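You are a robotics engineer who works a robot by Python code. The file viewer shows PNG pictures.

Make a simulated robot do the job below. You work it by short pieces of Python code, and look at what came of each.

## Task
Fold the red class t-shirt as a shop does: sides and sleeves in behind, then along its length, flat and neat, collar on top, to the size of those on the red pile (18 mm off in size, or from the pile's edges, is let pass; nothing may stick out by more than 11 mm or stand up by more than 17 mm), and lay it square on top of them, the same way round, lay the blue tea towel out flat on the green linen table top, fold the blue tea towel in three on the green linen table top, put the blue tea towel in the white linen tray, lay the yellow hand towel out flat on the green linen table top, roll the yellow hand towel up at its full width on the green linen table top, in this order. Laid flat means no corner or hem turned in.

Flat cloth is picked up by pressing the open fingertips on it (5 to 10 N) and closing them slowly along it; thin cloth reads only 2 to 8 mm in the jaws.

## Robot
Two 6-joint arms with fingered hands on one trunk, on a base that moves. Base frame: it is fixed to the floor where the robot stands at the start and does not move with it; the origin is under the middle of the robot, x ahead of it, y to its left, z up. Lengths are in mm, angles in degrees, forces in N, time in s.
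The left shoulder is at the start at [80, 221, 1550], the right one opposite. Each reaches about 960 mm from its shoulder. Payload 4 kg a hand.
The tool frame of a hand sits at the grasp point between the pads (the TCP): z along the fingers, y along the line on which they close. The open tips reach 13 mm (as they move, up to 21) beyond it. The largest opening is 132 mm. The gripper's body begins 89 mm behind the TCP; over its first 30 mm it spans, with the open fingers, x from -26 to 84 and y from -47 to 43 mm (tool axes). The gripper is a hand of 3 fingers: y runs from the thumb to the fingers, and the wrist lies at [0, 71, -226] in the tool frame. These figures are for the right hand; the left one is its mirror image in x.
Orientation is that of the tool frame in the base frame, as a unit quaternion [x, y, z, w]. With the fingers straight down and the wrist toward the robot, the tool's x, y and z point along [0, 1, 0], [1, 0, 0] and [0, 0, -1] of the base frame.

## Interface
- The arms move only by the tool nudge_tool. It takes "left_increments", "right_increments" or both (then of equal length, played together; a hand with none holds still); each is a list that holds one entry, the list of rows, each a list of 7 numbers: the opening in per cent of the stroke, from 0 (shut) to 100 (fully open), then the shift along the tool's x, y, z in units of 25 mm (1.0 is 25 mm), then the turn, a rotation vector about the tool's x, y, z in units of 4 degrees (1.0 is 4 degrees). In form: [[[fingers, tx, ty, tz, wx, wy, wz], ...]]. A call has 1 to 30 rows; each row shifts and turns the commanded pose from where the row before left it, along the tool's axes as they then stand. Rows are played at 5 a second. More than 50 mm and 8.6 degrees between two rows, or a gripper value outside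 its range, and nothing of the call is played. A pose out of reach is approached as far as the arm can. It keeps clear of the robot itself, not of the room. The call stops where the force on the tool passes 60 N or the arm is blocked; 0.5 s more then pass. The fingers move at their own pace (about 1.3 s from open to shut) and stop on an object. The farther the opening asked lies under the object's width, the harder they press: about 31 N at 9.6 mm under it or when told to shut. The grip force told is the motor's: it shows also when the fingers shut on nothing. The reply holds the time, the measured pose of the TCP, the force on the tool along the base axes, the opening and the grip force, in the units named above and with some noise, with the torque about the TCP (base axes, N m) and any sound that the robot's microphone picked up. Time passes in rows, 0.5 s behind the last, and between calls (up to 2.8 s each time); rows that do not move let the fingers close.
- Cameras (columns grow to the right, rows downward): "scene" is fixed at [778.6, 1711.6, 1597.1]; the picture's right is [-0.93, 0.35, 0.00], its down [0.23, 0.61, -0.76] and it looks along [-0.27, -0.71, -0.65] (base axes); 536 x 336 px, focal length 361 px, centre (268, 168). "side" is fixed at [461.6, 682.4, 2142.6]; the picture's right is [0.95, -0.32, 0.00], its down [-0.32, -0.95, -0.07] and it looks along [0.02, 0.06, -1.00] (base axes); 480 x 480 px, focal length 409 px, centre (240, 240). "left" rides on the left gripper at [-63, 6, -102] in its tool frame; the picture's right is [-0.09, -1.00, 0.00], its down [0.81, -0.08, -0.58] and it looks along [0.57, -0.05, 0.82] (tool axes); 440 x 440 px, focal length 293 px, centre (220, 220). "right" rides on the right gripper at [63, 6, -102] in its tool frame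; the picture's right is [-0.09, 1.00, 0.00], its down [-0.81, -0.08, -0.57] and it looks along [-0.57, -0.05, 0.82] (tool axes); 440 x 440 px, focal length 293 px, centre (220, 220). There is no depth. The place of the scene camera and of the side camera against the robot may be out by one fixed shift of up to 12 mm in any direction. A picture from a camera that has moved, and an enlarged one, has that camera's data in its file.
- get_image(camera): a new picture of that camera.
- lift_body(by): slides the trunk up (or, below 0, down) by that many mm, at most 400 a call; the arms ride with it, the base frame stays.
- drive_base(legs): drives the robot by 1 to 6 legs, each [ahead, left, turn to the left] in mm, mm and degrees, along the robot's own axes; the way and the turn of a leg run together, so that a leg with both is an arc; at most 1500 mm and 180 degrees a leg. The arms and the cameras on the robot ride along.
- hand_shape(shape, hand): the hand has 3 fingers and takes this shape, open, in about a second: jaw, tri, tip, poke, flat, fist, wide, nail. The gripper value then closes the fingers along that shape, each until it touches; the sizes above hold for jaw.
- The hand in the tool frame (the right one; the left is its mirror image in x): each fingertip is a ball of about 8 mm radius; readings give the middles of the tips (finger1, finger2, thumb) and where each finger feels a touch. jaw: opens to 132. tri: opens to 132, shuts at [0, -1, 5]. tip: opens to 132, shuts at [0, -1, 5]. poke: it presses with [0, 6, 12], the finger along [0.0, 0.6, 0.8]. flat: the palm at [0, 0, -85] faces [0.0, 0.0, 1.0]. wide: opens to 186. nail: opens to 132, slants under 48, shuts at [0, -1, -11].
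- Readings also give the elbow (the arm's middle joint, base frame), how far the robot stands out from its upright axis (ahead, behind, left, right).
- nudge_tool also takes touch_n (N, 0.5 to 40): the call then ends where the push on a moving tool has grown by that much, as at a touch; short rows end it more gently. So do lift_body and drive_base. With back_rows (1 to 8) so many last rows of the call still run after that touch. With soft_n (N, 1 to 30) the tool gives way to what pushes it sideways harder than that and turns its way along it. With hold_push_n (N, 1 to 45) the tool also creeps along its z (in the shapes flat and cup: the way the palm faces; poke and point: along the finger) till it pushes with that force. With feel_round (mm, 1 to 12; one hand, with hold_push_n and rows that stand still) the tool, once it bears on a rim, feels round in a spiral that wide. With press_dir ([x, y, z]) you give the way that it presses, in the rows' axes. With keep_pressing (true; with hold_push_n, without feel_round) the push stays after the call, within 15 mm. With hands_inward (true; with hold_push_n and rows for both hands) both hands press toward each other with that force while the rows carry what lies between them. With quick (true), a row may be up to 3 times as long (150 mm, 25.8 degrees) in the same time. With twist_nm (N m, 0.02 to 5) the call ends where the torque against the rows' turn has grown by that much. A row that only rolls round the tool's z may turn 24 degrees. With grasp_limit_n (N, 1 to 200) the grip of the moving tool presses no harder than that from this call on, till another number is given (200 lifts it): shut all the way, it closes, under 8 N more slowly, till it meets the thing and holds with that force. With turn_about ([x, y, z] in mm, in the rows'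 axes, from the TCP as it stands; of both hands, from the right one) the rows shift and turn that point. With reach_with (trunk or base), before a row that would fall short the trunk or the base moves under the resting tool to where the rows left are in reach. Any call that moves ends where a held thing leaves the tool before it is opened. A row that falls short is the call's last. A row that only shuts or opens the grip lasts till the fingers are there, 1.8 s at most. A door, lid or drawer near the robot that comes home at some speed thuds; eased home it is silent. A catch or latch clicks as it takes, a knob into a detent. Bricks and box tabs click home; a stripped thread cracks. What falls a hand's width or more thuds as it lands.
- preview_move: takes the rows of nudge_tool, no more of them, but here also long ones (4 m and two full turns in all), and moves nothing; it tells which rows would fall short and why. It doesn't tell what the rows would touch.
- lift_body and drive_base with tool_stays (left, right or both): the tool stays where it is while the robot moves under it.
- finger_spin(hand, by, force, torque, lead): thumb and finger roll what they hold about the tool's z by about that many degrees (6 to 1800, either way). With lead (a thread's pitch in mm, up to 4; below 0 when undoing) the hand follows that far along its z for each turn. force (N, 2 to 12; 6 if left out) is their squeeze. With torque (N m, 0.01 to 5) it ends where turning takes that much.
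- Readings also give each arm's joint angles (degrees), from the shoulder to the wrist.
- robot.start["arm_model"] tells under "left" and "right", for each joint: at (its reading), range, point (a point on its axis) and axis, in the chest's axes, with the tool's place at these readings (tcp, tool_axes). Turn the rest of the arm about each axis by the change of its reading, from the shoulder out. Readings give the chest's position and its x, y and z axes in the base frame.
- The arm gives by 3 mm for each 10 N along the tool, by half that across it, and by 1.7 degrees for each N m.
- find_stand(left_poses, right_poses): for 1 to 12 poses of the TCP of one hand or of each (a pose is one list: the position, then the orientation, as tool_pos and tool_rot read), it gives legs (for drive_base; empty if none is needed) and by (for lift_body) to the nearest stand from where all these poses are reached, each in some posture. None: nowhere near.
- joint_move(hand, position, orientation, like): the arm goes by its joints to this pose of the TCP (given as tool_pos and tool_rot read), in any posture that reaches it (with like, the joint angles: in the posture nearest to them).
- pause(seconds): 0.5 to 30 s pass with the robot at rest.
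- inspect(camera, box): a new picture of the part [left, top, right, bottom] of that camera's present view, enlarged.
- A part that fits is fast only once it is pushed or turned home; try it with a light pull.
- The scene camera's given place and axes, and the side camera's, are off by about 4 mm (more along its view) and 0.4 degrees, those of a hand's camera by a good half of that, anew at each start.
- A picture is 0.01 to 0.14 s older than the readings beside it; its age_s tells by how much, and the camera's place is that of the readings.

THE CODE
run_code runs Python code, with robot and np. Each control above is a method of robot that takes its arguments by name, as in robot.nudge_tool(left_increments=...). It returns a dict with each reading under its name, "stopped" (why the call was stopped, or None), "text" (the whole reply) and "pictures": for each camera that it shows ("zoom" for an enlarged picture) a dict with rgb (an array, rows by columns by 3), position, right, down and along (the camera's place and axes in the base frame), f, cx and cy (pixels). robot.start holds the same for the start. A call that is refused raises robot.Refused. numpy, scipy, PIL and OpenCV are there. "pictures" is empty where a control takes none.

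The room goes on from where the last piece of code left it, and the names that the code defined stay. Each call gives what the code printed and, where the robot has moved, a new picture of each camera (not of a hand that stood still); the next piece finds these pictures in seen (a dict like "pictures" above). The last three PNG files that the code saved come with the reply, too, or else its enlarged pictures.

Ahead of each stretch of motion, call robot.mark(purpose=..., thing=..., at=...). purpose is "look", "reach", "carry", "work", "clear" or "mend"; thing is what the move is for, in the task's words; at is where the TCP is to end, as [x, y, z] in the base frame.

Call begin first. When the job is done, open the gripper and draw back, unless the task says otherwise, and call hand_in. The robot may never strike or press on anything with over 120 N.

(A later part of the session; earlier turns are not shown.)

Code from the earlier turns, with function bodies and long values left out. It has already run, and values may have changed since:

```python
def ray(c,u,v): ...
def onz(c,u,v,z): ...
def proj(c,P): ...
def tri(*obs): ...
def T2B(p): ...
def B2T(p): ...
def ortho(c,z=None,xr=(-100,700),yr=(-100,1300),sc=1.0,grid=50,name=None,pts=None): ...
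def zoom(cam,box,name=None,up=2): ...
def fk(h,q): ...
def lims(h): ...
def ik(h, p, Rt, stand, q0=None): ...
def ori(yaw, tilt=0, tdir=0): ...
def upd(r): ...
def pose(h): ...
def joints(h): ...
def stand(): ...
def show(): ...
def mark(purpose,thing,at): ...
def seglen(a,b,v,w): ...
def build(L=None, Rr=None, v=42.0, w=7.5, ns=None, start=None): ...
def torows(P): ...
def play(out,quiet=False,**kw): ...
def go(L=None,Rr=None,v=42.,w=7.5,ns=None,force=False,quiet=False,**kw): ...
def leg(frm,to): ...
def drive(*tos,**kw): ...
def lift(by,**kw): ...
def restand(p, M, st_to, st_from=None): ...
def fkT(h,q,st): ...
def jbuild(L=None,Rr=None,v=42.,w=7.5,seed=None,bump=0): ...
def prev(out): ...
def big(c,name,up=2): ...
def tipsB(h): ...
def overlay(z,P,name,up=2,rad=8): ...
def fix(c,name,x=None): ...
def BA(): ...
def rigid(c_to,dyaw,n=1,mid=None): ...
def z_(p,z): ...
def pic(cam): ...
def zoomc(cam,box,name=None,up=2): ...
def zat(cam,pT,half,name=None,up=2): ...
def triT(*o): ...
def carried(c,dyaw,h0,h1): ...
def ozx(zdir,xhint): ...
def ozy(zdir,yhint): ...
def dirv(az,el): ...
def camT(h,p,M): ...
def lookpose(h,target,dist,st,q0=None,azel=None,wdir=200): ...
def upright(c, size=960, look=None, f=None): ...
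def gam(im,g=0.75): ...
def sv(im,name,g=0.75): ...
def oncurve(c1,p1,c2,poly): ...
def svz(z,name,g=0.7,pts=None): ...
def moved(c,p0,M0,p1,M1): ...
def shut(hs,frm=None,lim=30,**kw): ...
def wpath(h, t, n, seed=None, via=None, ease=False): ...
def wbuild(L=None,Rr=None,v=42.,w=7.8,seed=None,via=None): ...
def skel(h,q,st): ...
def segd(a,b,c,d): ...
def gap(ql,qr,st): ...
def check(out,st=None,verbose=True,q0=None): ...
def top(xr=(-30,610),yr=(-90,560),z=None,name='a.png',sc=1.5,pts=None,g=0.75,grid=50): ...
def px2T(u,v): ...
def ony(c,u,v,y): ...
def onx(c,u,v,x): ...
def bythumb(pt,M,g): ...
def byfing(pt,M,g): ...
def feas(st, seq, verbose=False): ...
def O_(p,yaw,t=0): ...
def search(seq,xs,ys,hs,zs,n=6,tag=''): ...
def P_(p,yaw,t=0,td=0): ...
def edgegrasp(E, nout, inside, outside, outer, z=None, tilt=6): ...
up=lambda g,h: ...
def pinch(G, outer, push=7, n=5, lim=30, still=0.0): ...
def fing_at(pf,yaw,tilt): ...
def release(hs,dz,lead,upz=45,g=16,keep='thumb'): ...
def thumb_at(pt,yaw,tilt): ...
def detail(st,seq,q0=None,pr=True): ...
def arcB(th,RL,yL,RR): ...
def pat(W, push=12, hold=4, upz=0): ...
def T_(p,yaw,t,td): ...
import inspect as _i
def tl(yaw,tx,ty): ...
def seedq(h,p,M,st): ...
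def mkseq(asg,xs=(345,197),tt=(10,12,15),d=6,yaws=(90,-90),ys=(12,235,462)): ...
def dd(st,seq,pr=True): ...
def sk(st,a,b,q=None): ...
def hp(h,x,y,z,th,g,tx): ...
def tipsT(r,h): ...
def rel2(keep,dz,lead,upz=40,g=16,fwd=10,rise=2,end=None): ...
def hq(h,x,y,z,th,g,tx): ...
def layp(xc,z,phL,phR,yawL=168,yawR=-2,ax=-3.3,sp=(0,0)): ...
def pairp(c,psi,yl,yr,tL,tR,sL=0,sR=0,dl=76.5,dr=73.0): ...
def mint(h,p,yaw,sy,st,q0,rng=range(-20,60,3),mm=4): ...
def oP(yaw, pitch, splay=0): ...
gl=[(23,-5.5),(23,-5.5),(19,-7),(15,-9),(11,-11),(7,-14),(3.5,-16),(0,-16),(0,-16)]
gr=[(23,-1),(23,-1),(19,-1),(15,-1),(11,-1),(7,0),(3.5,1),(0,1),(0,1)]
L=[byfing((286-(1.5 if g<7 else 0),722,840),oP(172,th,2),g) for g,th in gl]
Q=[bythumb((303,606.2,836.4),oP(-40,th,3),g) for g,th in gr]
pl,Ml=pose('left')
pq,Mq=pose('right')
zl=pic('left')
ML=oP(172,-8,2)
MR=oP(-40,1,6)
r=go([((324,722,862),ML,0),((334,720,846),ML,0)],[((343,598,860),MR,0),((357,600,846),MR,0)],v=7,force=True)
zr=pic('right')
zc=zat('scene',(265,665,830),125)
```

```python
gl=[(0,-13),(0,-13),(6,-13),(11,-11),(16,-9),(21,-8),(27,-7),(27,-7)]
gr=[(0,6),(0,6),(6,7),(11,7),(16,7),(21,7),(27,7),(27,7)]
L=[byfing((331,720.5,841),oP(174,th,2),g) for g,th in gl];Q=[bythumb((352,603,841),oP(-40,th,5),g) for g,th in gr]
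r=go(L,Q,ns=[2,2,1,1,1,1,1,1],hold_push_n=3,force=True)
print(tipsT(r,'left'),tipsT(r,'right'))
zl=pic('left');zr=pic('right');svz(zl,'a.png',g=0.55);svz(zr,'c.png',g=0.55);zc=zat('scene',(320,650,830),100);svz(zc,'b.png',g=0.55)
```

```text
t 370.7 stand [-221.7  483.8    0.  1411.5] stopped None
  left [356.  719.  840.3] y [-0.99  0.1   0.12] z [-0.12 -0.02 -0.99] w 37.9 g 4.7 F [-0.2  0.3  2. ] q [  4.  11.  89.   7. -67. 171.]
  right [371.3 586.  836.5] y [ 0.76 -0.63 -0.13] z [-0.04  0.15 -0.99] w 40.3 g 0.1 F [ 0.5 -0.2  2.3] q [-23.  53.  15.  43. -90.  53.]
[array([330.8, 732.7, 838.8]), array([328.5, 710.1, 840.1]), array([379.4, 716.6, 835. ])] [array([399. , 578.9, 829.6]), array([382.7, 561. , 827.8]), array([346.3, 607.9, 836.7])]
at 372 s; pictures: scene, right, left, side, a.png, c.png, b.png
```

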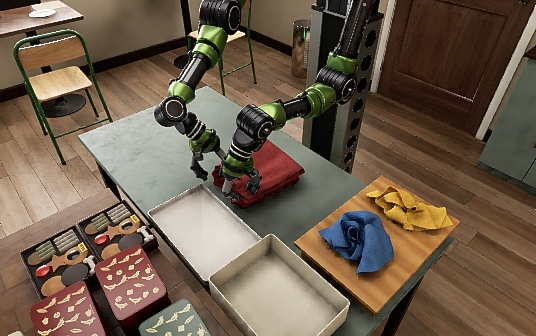

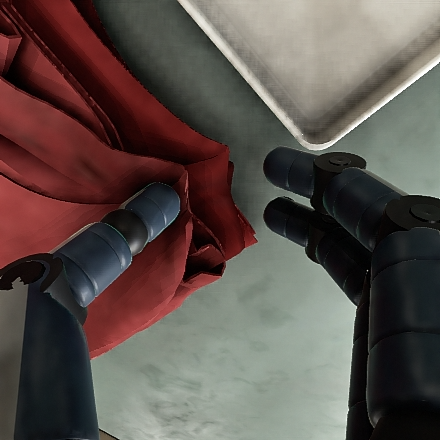

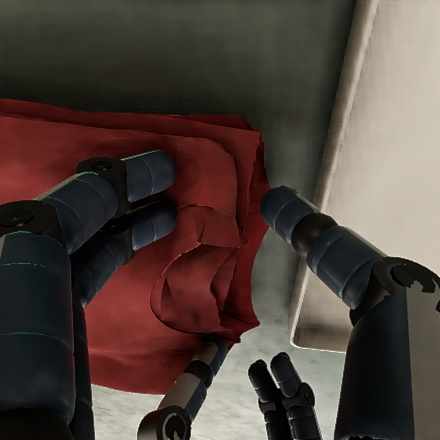

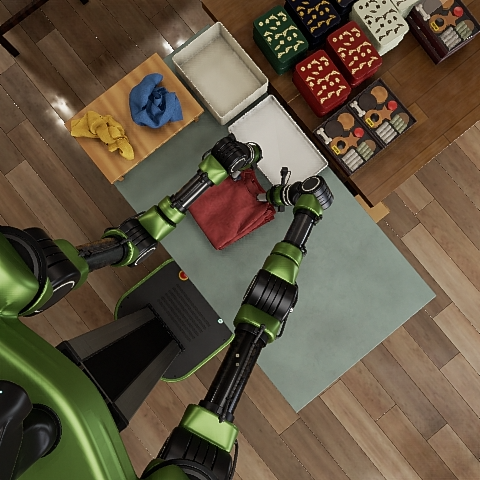

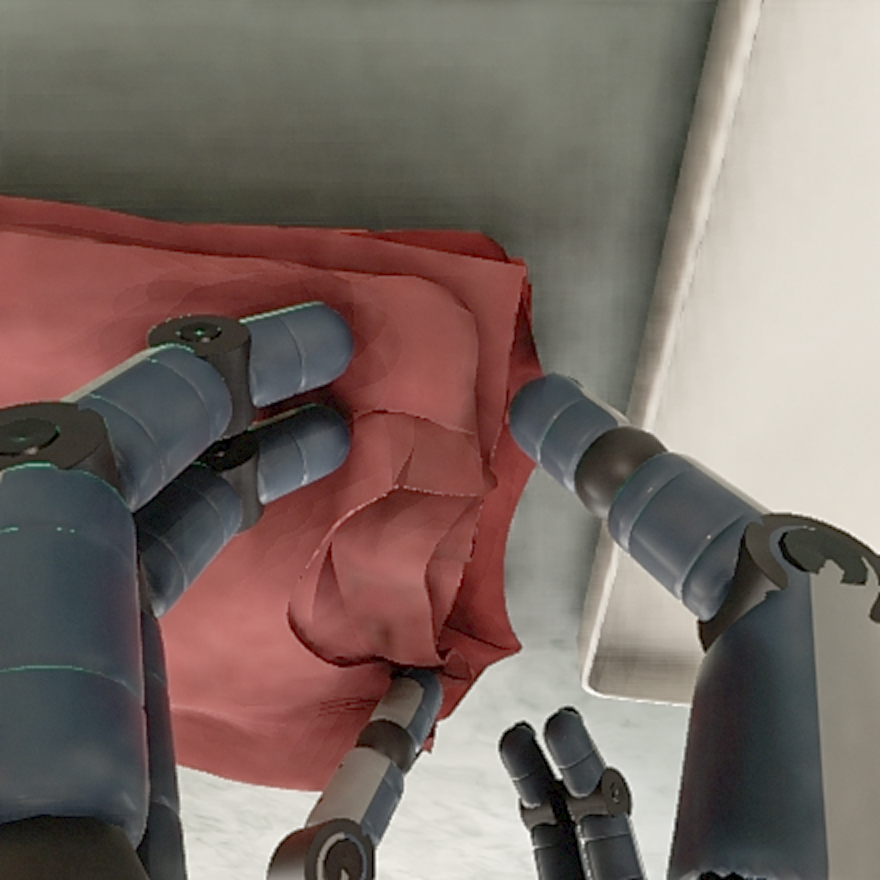

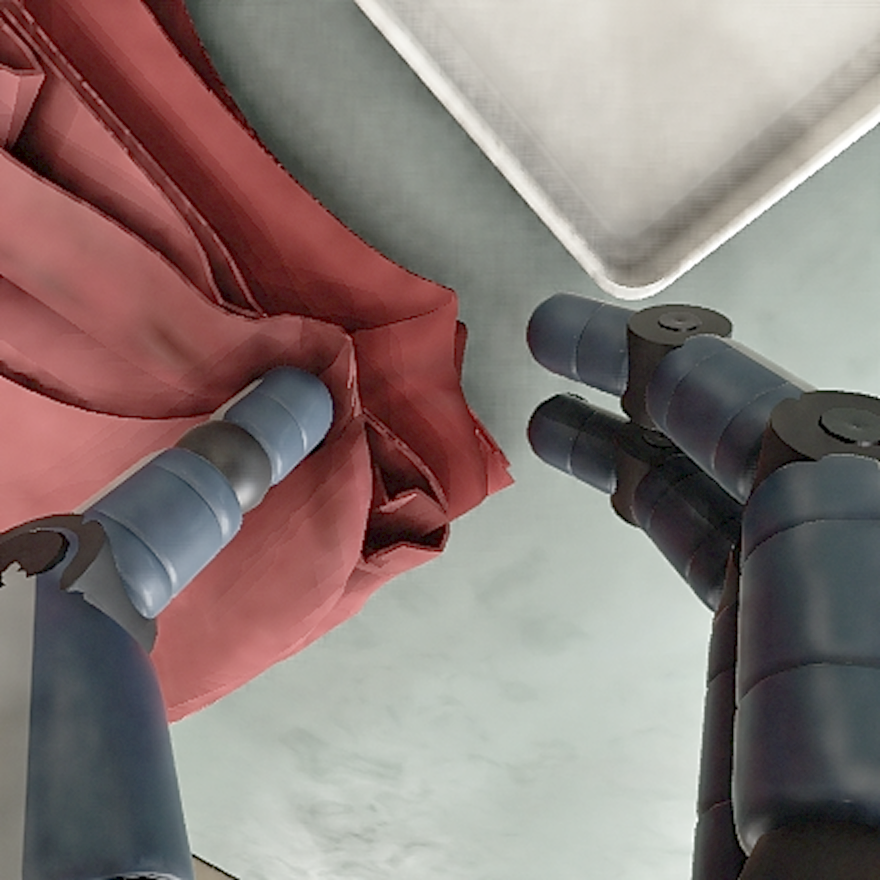

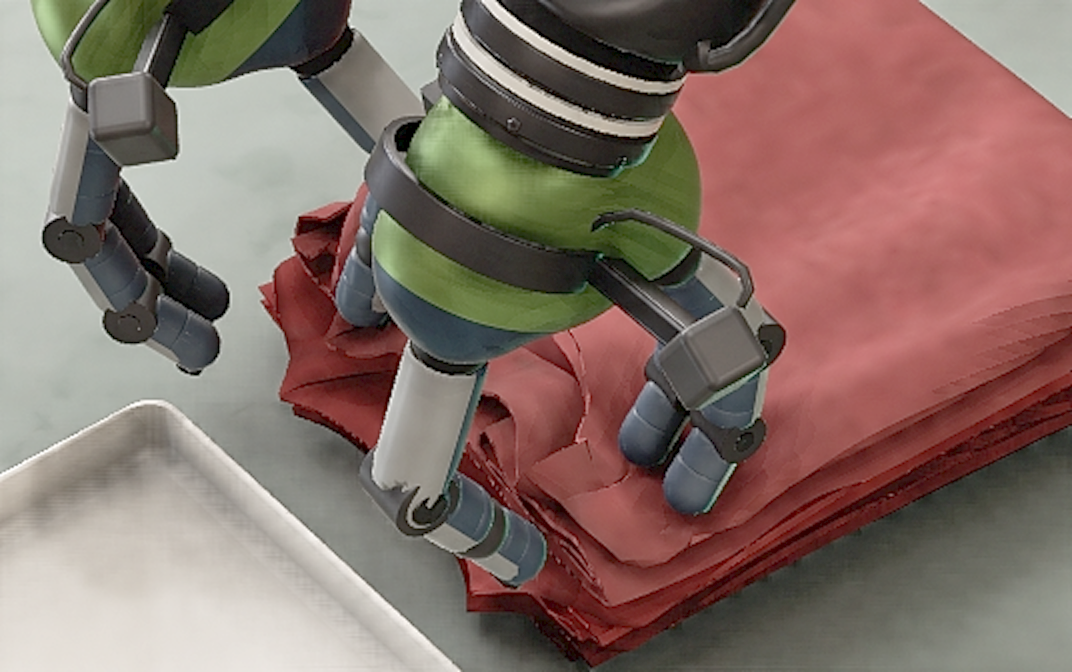

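```python
pl,Ml=pose('left');pq,Mq=pose('right')
mark('clear','red class t-shirt',(350,790,900))
r=go([(pl+[0,2,25],Ml,20),((345,790,895),tl(130,6,-5),6)],[(pq+[0,-2,25],Mq,20),((355,515,890),tl(-70,10,8),6)],v=[12,25],force=True)
top((80,420),(500,800),z=830,name='a.png',sc=2.6)
zl=pic('left');zr=pic('right');svz(zr,'c.png',g=0.55);zc=zat('scene',(275,655,830),120);svz(zc,'b.png',g=0.55)
```

```text
t 374.3 stand [-221.8  483.8    0.  1411.2] stopped None
  left [346.3 789.6 895. ] y [-0.63  0.76 -0.13] z [ 0.11 -0.09 -0.99] w 9.8 g 0.1 F [0.5 0.3 0.3] q [ 21.  11.  96.  44. -87. 114.]
  right [354.5 517.5 888.8] y [ 0.35 -0.93 -0.07] z [ 0.18  0.14 -0.97] w 9.1 g 0.1 F [ 0.6  0.4 -0.3] q [-18.  20.  82.  44. -91.  89.]
at 374 s; pictures: scene, right, left, side, a.png, c.png, b.png
```

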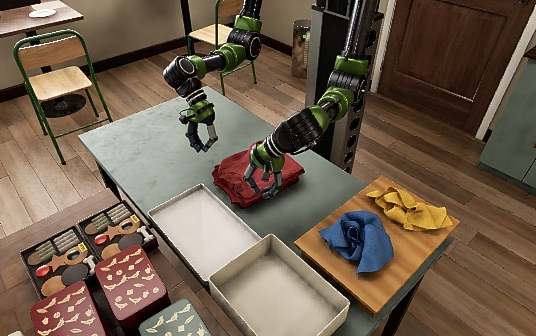

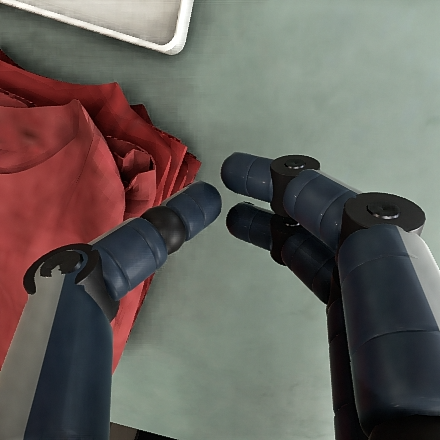

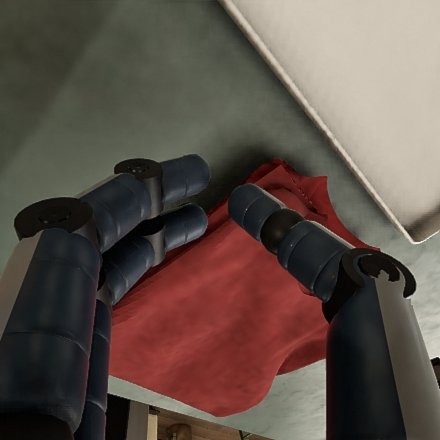

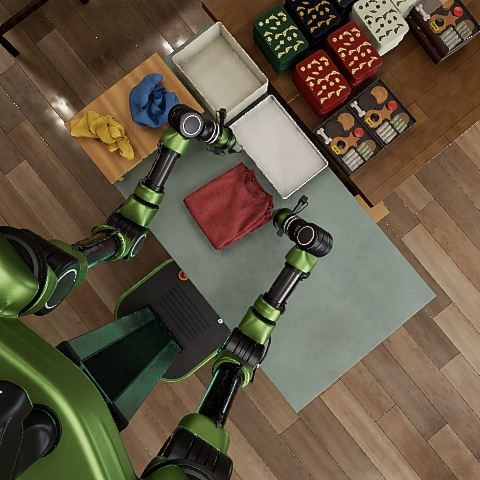

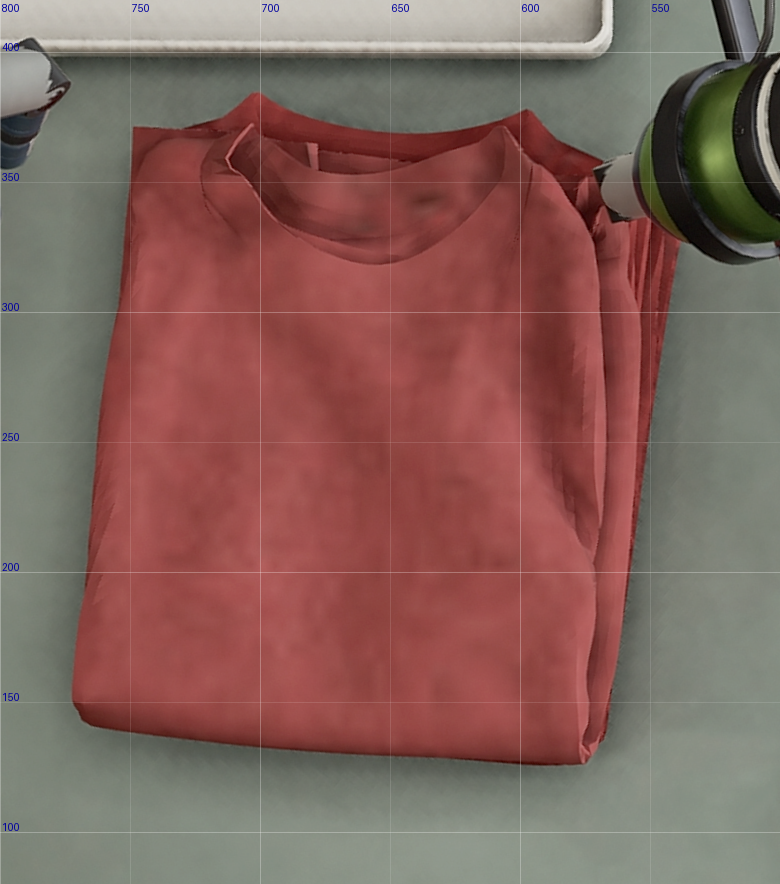

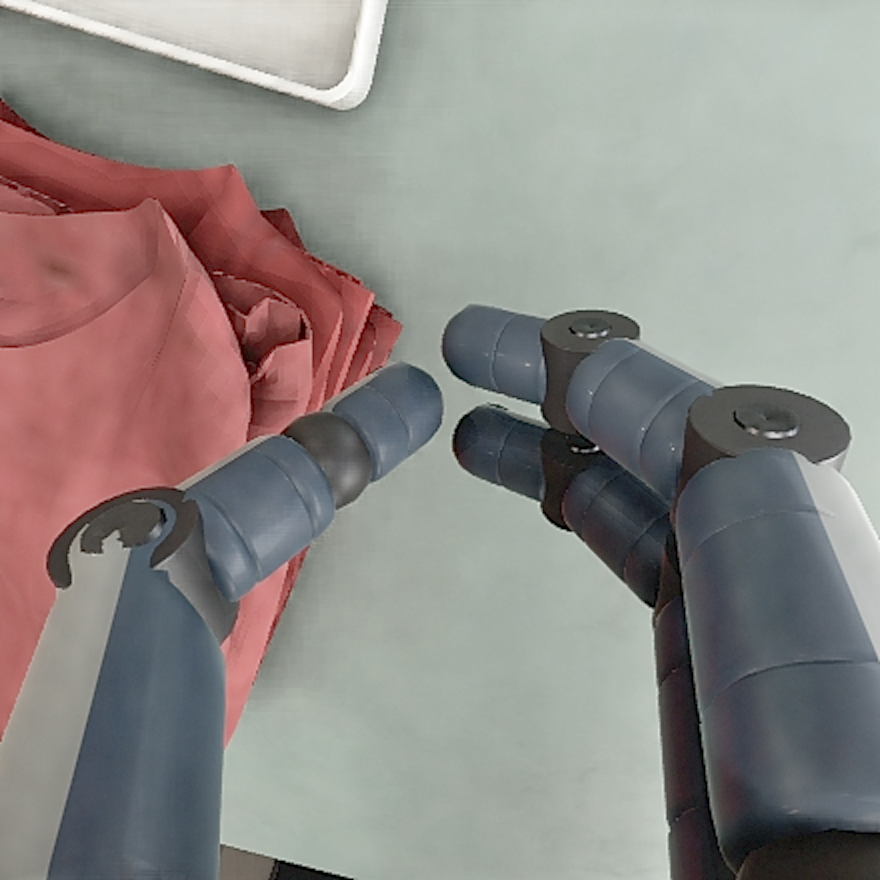

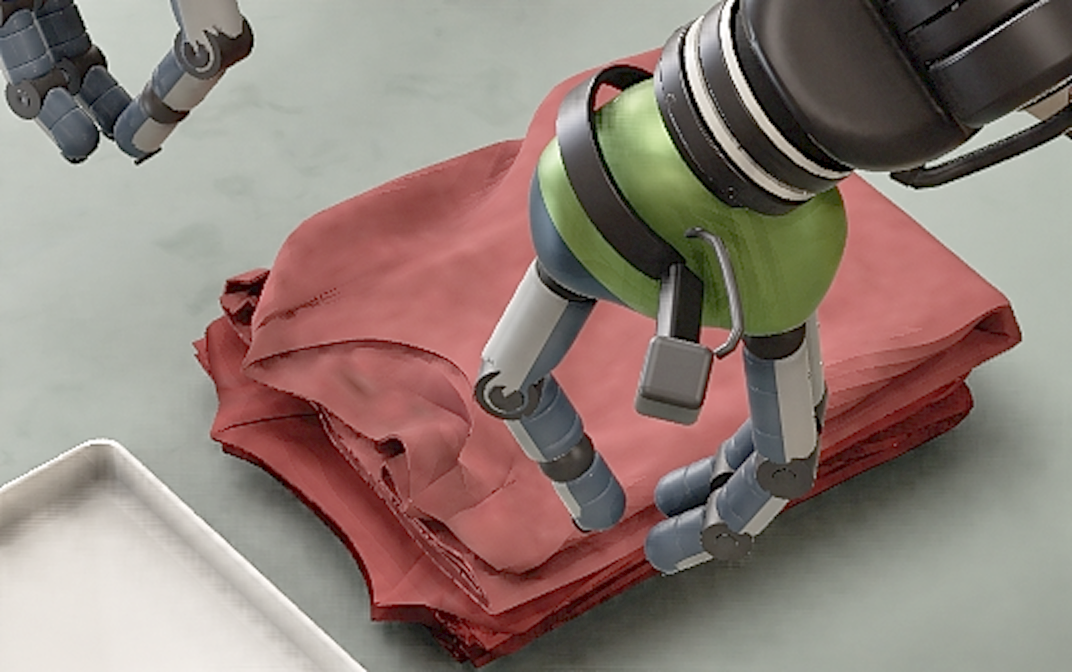

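```python
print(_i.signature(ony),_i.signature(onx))
def onyT(c,u,v,y):
    o=B2T(c['position']);d=B2T(c['position']+ (c['along']+c['right']*(u/2-c['cx'])/c['f']+c['down']*(v/2-c['cy'])/c['f']))-o
    return (o+d*(y-o[1])/d[1]).round(1)
def onxT(c,u,v,x):
    o=B2T(c['position']);d=B2T(c['position']+ (c['along']+c['right']*(u/2-c['cx'])/c['f']+c['down']*(v/2-c['cy'])/c['f']))-o
    return (o+d*(x-o[0])/d[0]).round(1)
def onzT(c,u,v,z):
    o=B2T(c['position']);d=B2T(c['position']+ (c['along']+c['right']*(u/2-c['cx'])/c['f']+c['down']*(v/2-c['cy'])/c['f']))-o
    return (o+d*(z-o[2])/d[2]).round(1)
for u,v in[(285,240),(320,212),(420,168),(515,140),(545,100),(575,72),(655,48)]: print('scene sil',onyT(zc,u,v,580))
for u,v in[(648,718),(600,738),(556,750),(530,800),(480,826),(440,832)]: print('left sil',onyT(zl,u,v,580))
print('U top-left',onyT(zc,1005,300,765),'bottom',onyT(zc,1021,340,768))
svz(zl,'a.png',g=0.5)
z2=zoomc('right',[0,60,220,280]);svz(z2,'b.png',g=0.5)
```

```text
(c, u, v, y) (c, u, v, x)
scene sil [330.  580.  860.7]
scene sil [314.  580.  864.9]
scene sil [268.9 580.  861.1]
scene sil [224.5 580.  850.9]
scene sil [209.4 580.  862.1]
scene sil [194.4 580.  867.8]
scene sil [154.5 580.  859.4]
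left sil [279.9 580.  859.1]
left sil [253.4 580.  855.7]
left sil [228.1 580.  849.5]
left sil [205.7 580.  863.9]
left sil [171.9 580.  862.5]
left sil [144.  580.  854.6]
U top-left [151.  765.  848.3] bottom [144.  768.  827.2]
at 374 s; pictures: a.png, b.png
```

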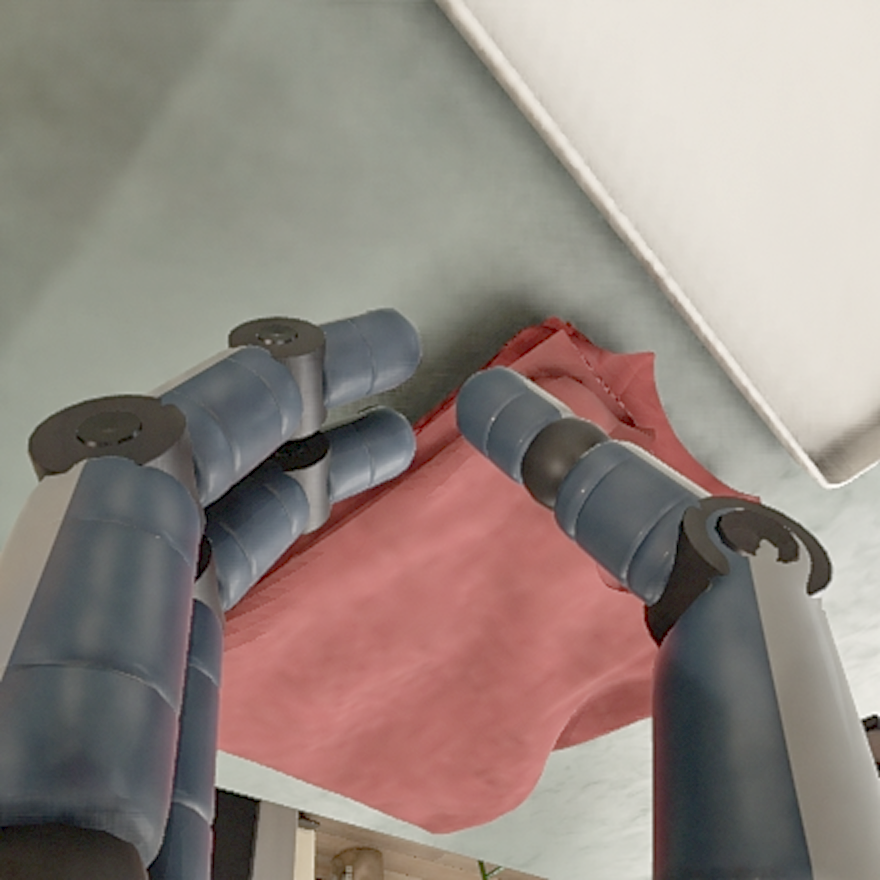

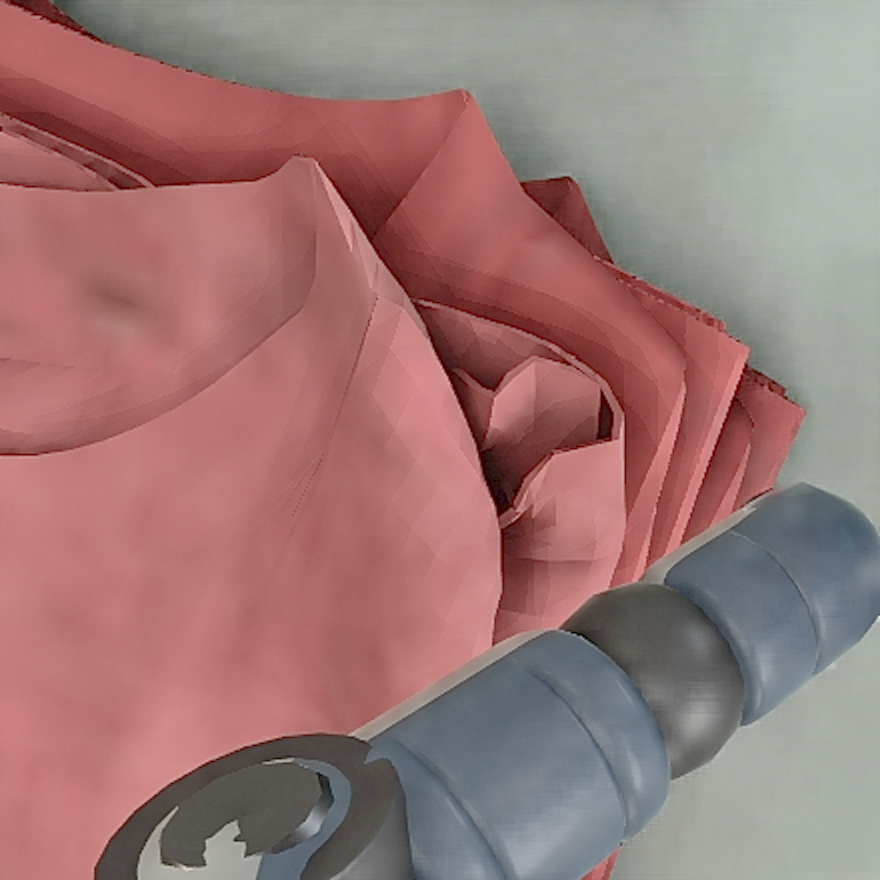

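```python
mark('work','red class t-shirt',(322,590,842))
MR=tl(-84,10,9);ML=tl(120,6,-7)
Q=[byfing((302,584,885),MR,14),byfing((303,586,860),MR,14),byfing((306,584,845),MR,14)]
L=[byfing((350,722,880),ML,8),byfing((351,718,858),ML,8),byfing((354,717,843),ML,8)]
r=go(L,Q,v=[22,12,8],force=True,quiet=True)
Q=[byfing((307,583,843),MR,14)]*2+[byfing((320,573,843),MR,14)]*2
L=[byfing((355,717,841),ML,8)]*2+[byfing((358,717,841),ML,8)]*2
r=go(L,Q,ns=[1,2,5,1],hold_push_n=2.5,force=True)
print(tipsT(r,'left'),tipsT(r,'right'))
top((80,420),(500,800),z=830,name='a.png',sc=2.6)
zl=pic('left');zr=pic('right');svz(zr,'c.png',g=0.55);zc=zat('scene',(275,655,830),120);svz(zc,'b.png',g=0.55)
```

```text
t 379.6 stand [-221.8  483.8    0.  1413. ] stopped None
  left [364.5 705.1 843.3] y [-0.49  0.86 -0.16] z [ 0.1  -0.12 -0.99] w 11.0 g 0.0 F [-1.7  0.5  1.7] q [ 12.  11.  86.  46. -80. 107.]
  right [318.2 590.1 849.3] y [ 0.12 -0.98 -0.14] z [ 0.17  0.15 -0.97] w 18.0 g 0.1 F [0.  1.3 0.8] q [-28.  16.  80.  42. -71. 102.]
[array([369.1, 722.1, 835.9]), array([348.3, 709.7, 836.4]), array([371.9, 692.5, 841.3])] [array([333.3, 574.6, 843.3]), array([309.4, 572.6, 839.5]), array([316.7, 608.4, 848.1])]
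at 380 s; pictures: scene, right, left, side, a.png, c.png, b.png
```

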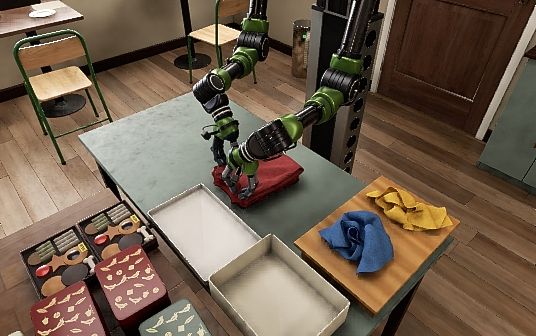

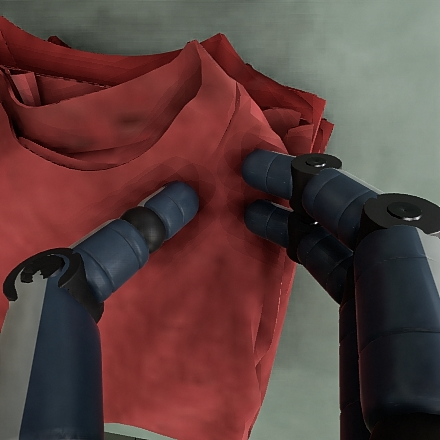

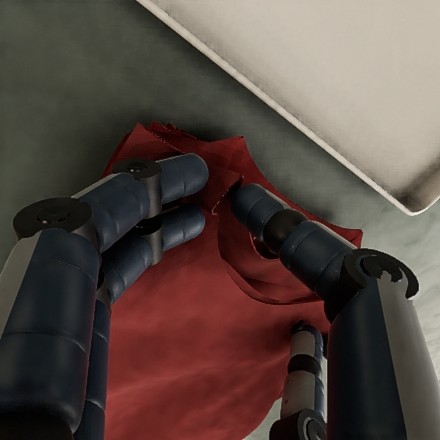

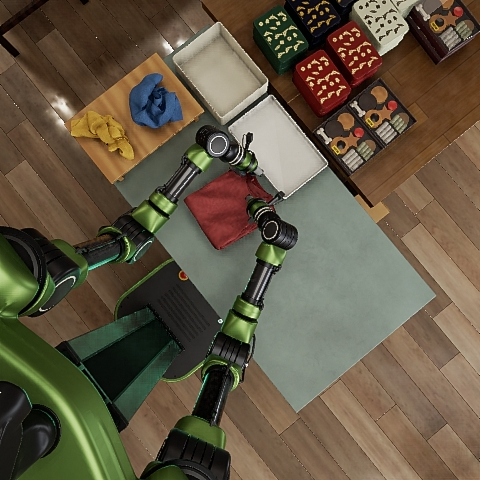

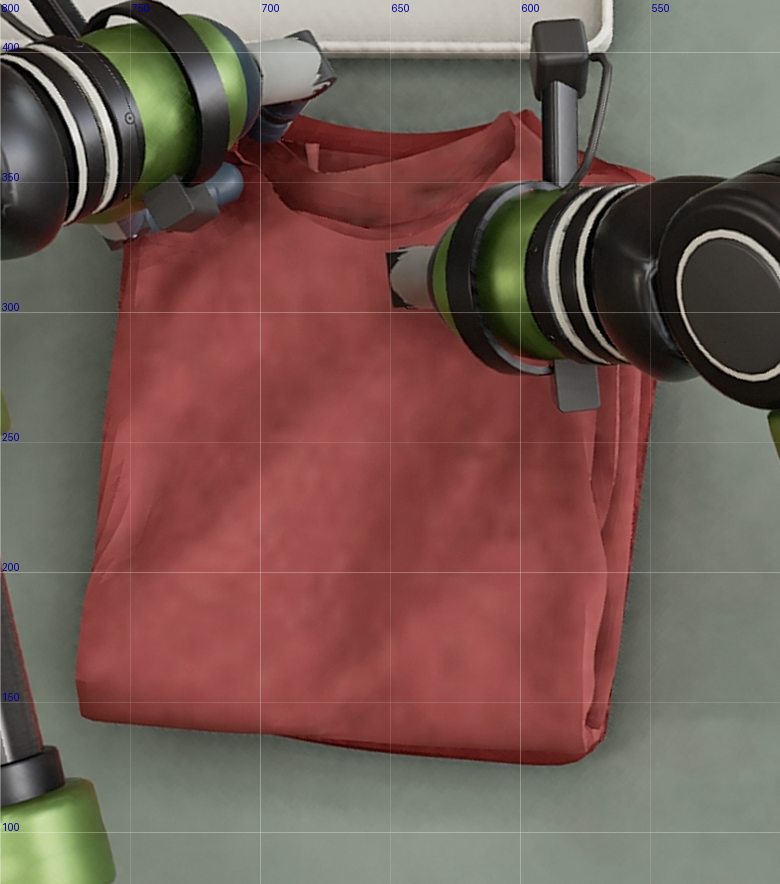

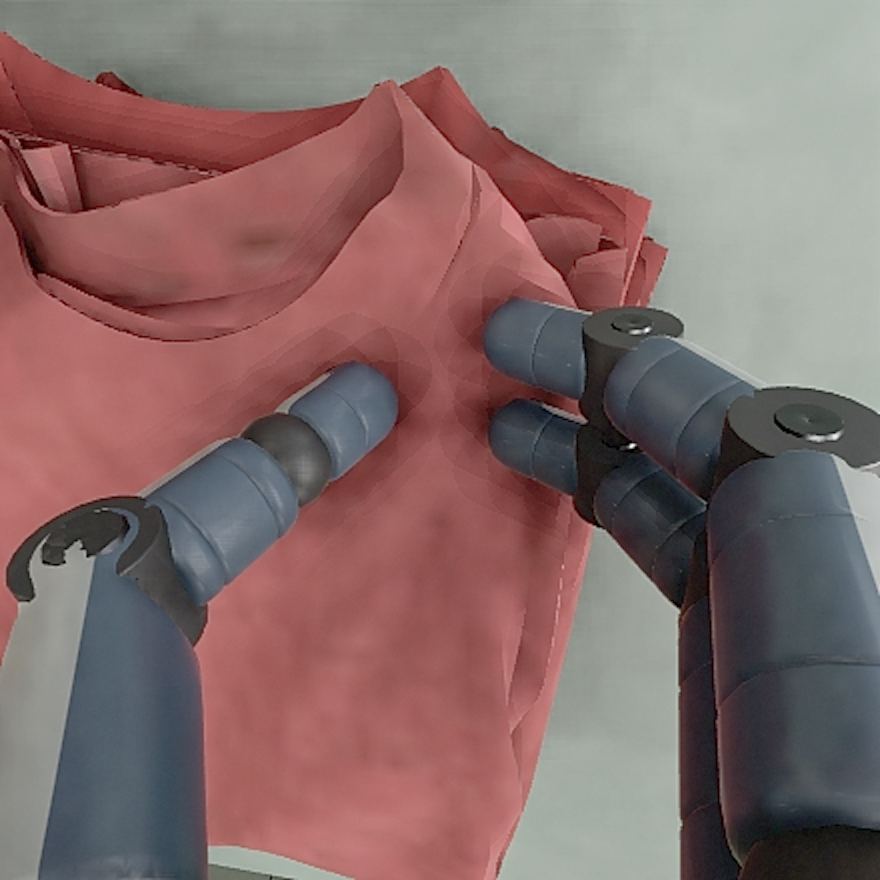

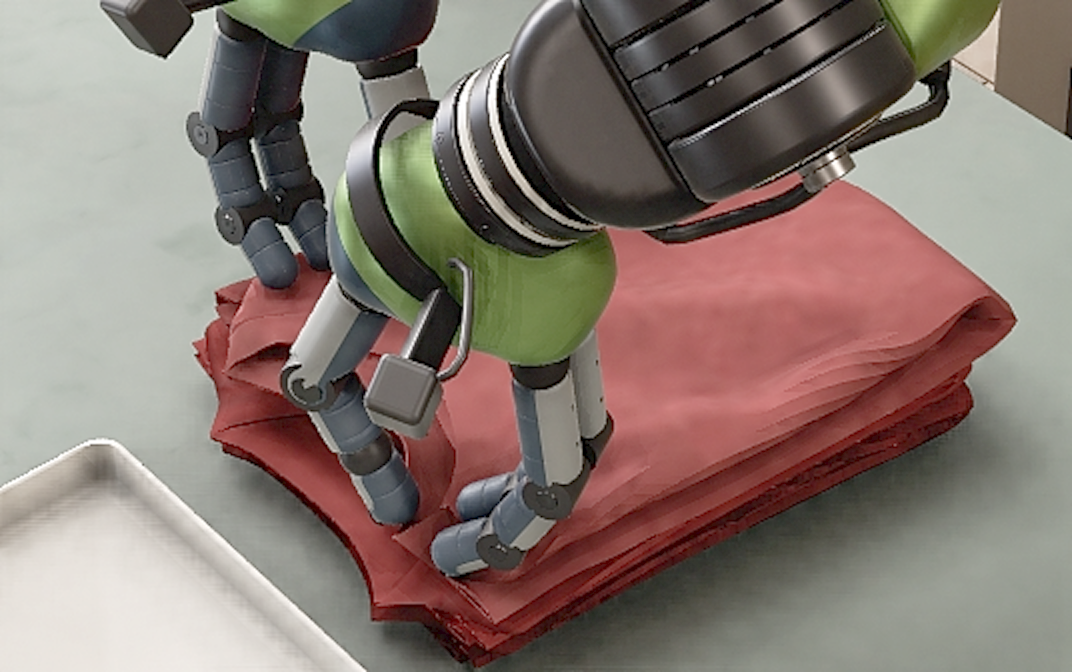

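```python
r=upd(robot.nudge_tool(left_increments=[[[8,0,0,0,0,0,0]]*4],right_increments=[[[14,0,0,0,0,0,0]]*4],hold_push_n=10));show()
print(tipsT(r,'left'),tipsT(r,'right'))
pl,Ml=pose('left');pq,Mq=pose('right')
ML=tl(90,4,0);MR=tl(-92,5,0)
L=[(pl+[0,0,30],Ml,8),byfing((172,752,886),ML,24),byfing((168,751,852),ML,24),byfing((168,749,843),ML,24)]
Q=[(pq+[0,0,32],Mq,14),byfing((180,586,890),MR,24),byfing((172,586,856),MR,24),byfing((172,585,844),MR,24)]
r=go(L,Q,v=[15,36,12,6],quiet=True,force=True)
r=upd(robot.nudge_tool(left_increments=[[[24,0,0,0,0,0,0]]*5],right_increments=[[[24,0,0,0,0,0,0]]*5],hold_push_n=14));show()
print(tipsT(r,'left'),tipsT(r,'right'))
top((80,420),(500,800),z=830,name='a.png',sc=2.6)
zl=pic('left');zr=pic('right');svz(zr,'c.png',g=0.55);zc=zat('scene',(275,655,830),120);svz(zc,'b.png',g=0.55)
```

```text
t 381.5 stand [-221.8  483.8    0.  1412.4] stopped None
  left [364.3 705.9 841.8] y [-0.49  0.86 -0.15] z [ 0.1  -0.12 -0.99] w 10.6 g 0.0 F [-2.5  1.3  7.9] q [ 11.  11.  85.  46. -79. 106.]
  right [317.5 589.7 846.1] y [ 0.12 -0.98 -0.13] z [ 0.17  0.15 -0.97] w 19.5 g 0.1 F [-2.6 -1.2  6.4] q [-28.  16.  79.  43. -71. 102.]
[array([368.9, 723. , 834.5]), array([348. , 710.6, 835. ]), array([371.7, 693.3, 839.7])] [array([332.2, 574.6, 840.5]), array([308.9, 573.6, 836.9]), array([316. , 608. , 844.9])]
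t 388.1 stand [-221.8  483.8    0.  1412.7] stopped None
  left [166.5 726.5 842.1] y [ 0.01  1.   -0.01] z [ 0.08 -0.01 -1.  ] w 31.3 g 0.1 F [-5.5 11.2 14.9] q [  18.  -11.  113.   41. -107.   80.]
  right [173.7 608.3 843.9] y [-0.05 -1.   -0.03] z [ 0.09  0.03 -1.  ] w 33.2 g 0.0 F [  4.  -10.2  13.8] q [-43.   3.  98.  27. -68. 131.]
[array([179.4, 750. , 837.6]), array([155. , 749.8, 835.2]), array([165.9, 702.6, 838.5])] [array([185.3, 584.8, 839.3]), array([160.8, 585.2, 836.6]), array([175.1, 633.9, 840.5])]
at 388 s; pictures: scene, right, left, side, a.png, c.png, b.png
```

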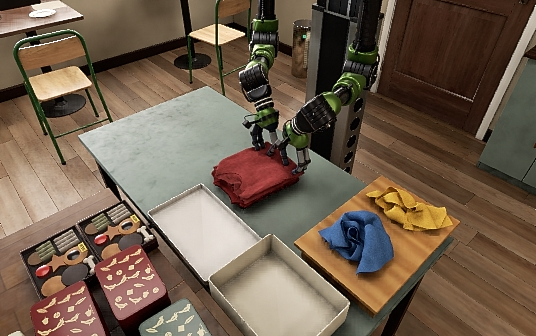

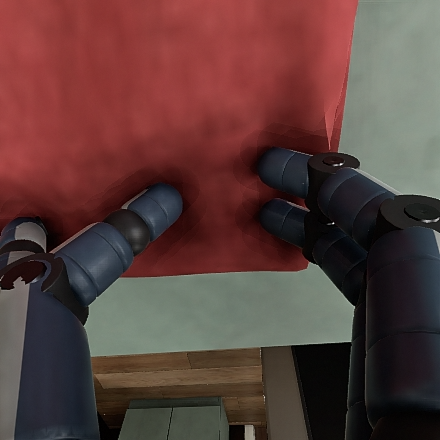

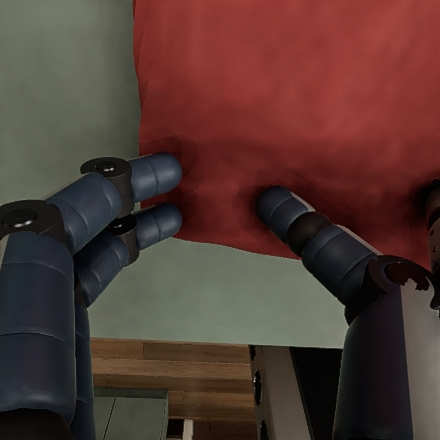

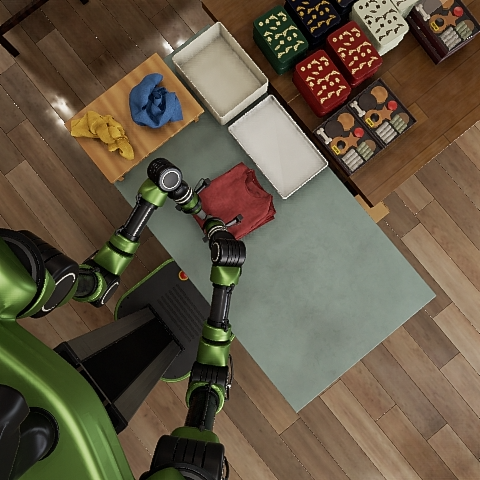

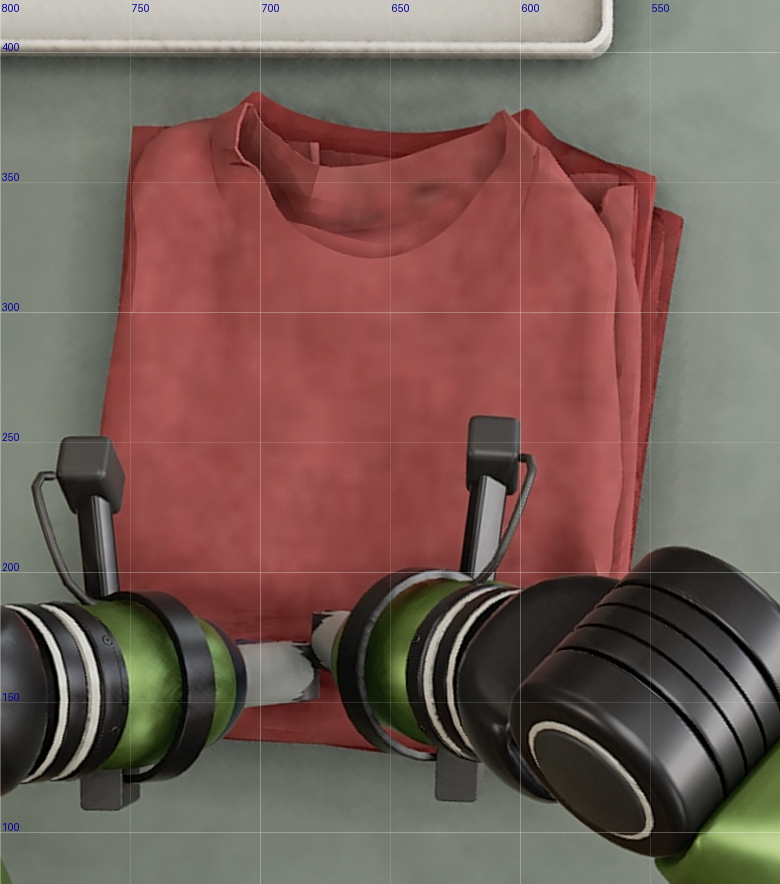

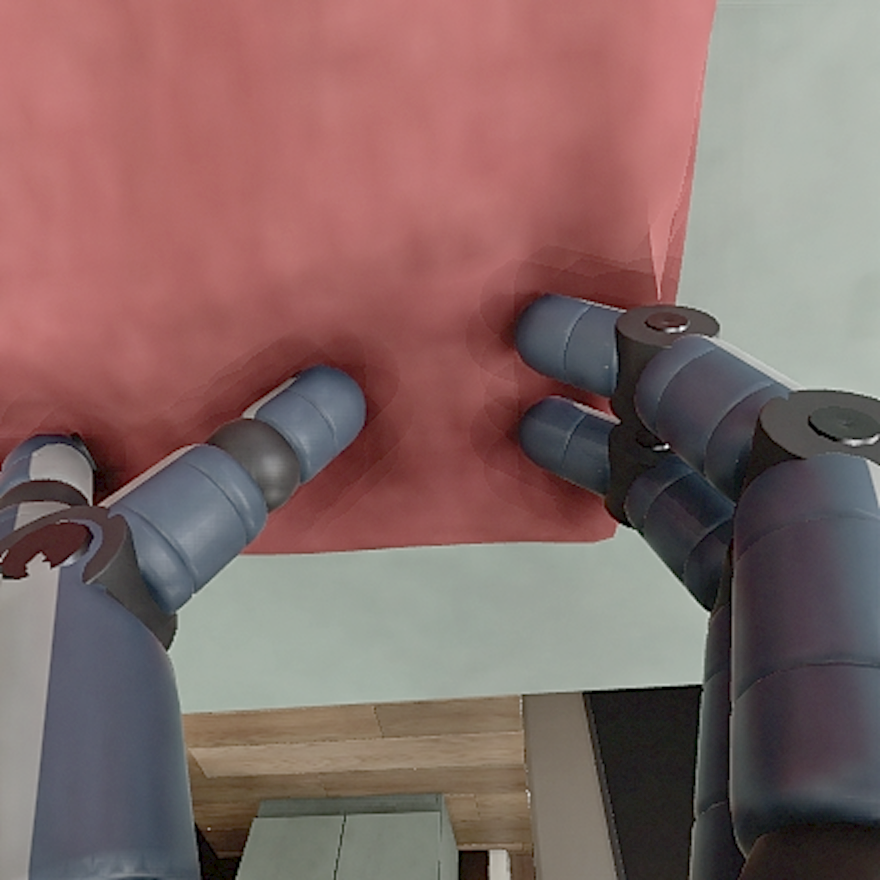

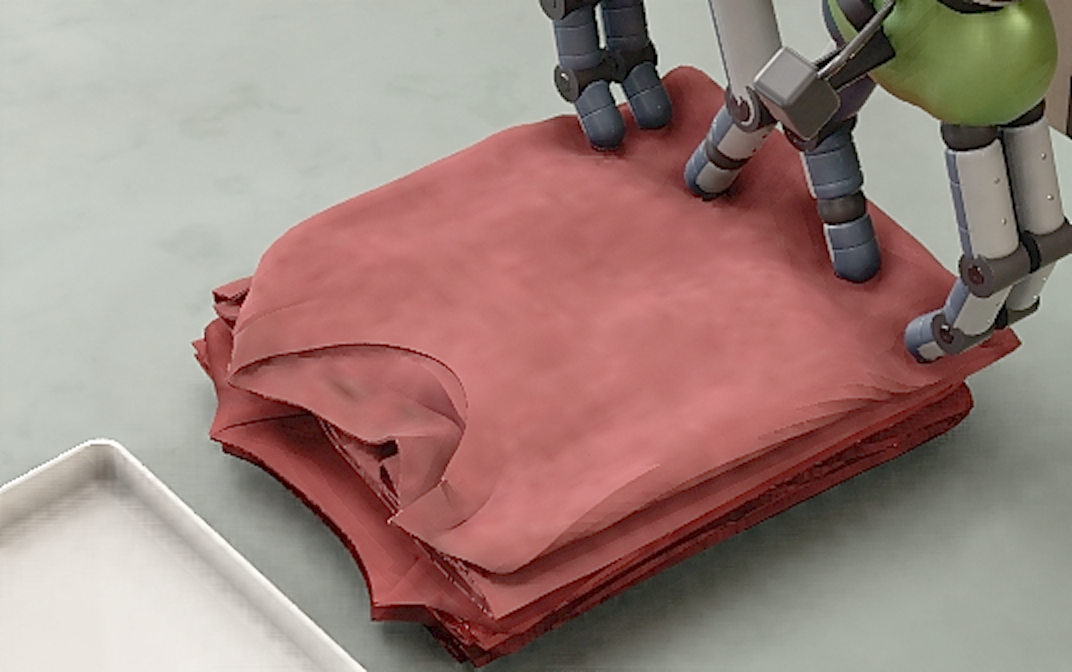

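```python
pl,Ml=pose('left');pq,Mq=pose('right')
mark('clear','red class t-shirt',(200,830,900))
L=[(pl+[0,4,25],Ml,24),((215,835,900),tl(90,12,0),10)]
Q=[(pq+[0,-4,25],Mq,24),((265,480,865),tl(-150,10,25),10)]
r=go(L,Q,v=[14,30])
top((80,420),(500,800),z=835,name='a.png',sc=2.6)
zl=pic('left');zr=pic('right');svz(zr,'c.png',g=0.55);zc=zat('scene',(275,655,830),120);svz(zc,'b.png',g=0.55)
```

```text
left rows 11 err (9.4, 11) margin (0, 6, [26.0, -7.0, 114.0, 43.0, -115.0, 77.0]) jump 2 qend [  33.   -2.  111.   44. -115.   71.]
right rows 11 err (0, 0) margin (12, 11, [-17.0, -9.0, 106.0, 34.0, -41.0, 160.0]) jump 4 qend [-17.  -9. 106.  34. -41. 160.]
gap (26, 2, 2, 1)
Traceback (most recent call last):
  File "code157", line 5, in <module>
    r=go(L,Q,v=[14,30])
Exception: out of reach by my model
at 388 s; pictures: none, as the robot has not moved
```

```python
L=[(pl+[0,5,22],tl(90,7,0),24),((235,835,895),tl(90,18,0),10)]
Q=[(pq+[0,-5,22],Mq,24),((275,480,860),tl(-150,10,25),10)]
out=build(L,Q,v=[14,30]);check(out)
r=play(out)
top((80,420),(500,800),z=835,name='a.png',sc=2.6)
zl=pic('left');zr=pic('right');svz(zr,'c.png',g=0.55);zc=zat('scene',(275,655,830),120);svz(zc,'b.png',g=0.55)
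```

```text
left rows 11 err (0, 0) margin (2, 11, [34.0, -1.0, 109.0, 46.0, -113.0, 66.0]) jump 2 qend [  34.   -1.  109.   46. -113.   66.]
right rows 11 err (0, 0) margin (13, 11, [-17.0, -8.0, 104.0, 35.0, -41.0, 159.0]) jump 4 qend [-17.  -8. 104.  35. -41. 159.]
gap (27, 2, 2, 1)
t 389.8 stand [-221.8  483.8    0.  1411.5] stopped stopped in row 6 (left hand): the held thing left the tool; the commanded pose is now the measured one
  left [186.7 752.1 864.9] y [-0.  1. -0.] z [ 0.16 -0.   -0.99] w 26.1 g 9.1 F [ 0.  -0.5 -0.5] q [  22.  -10.  115.   43. -109.   78.]
  right [197.6 579.8 860.8] y [-0.27 -0.95 -0.13] z [ 0.07  0.11 -0.99] w 19.6 g 9.9 F [-0.4  1.3 -0.2] q [-37.  -0. 103.  28. -64. 138.]
at 390 s; pictures: scene, right, left, side, a.png, c.png, b.png
```

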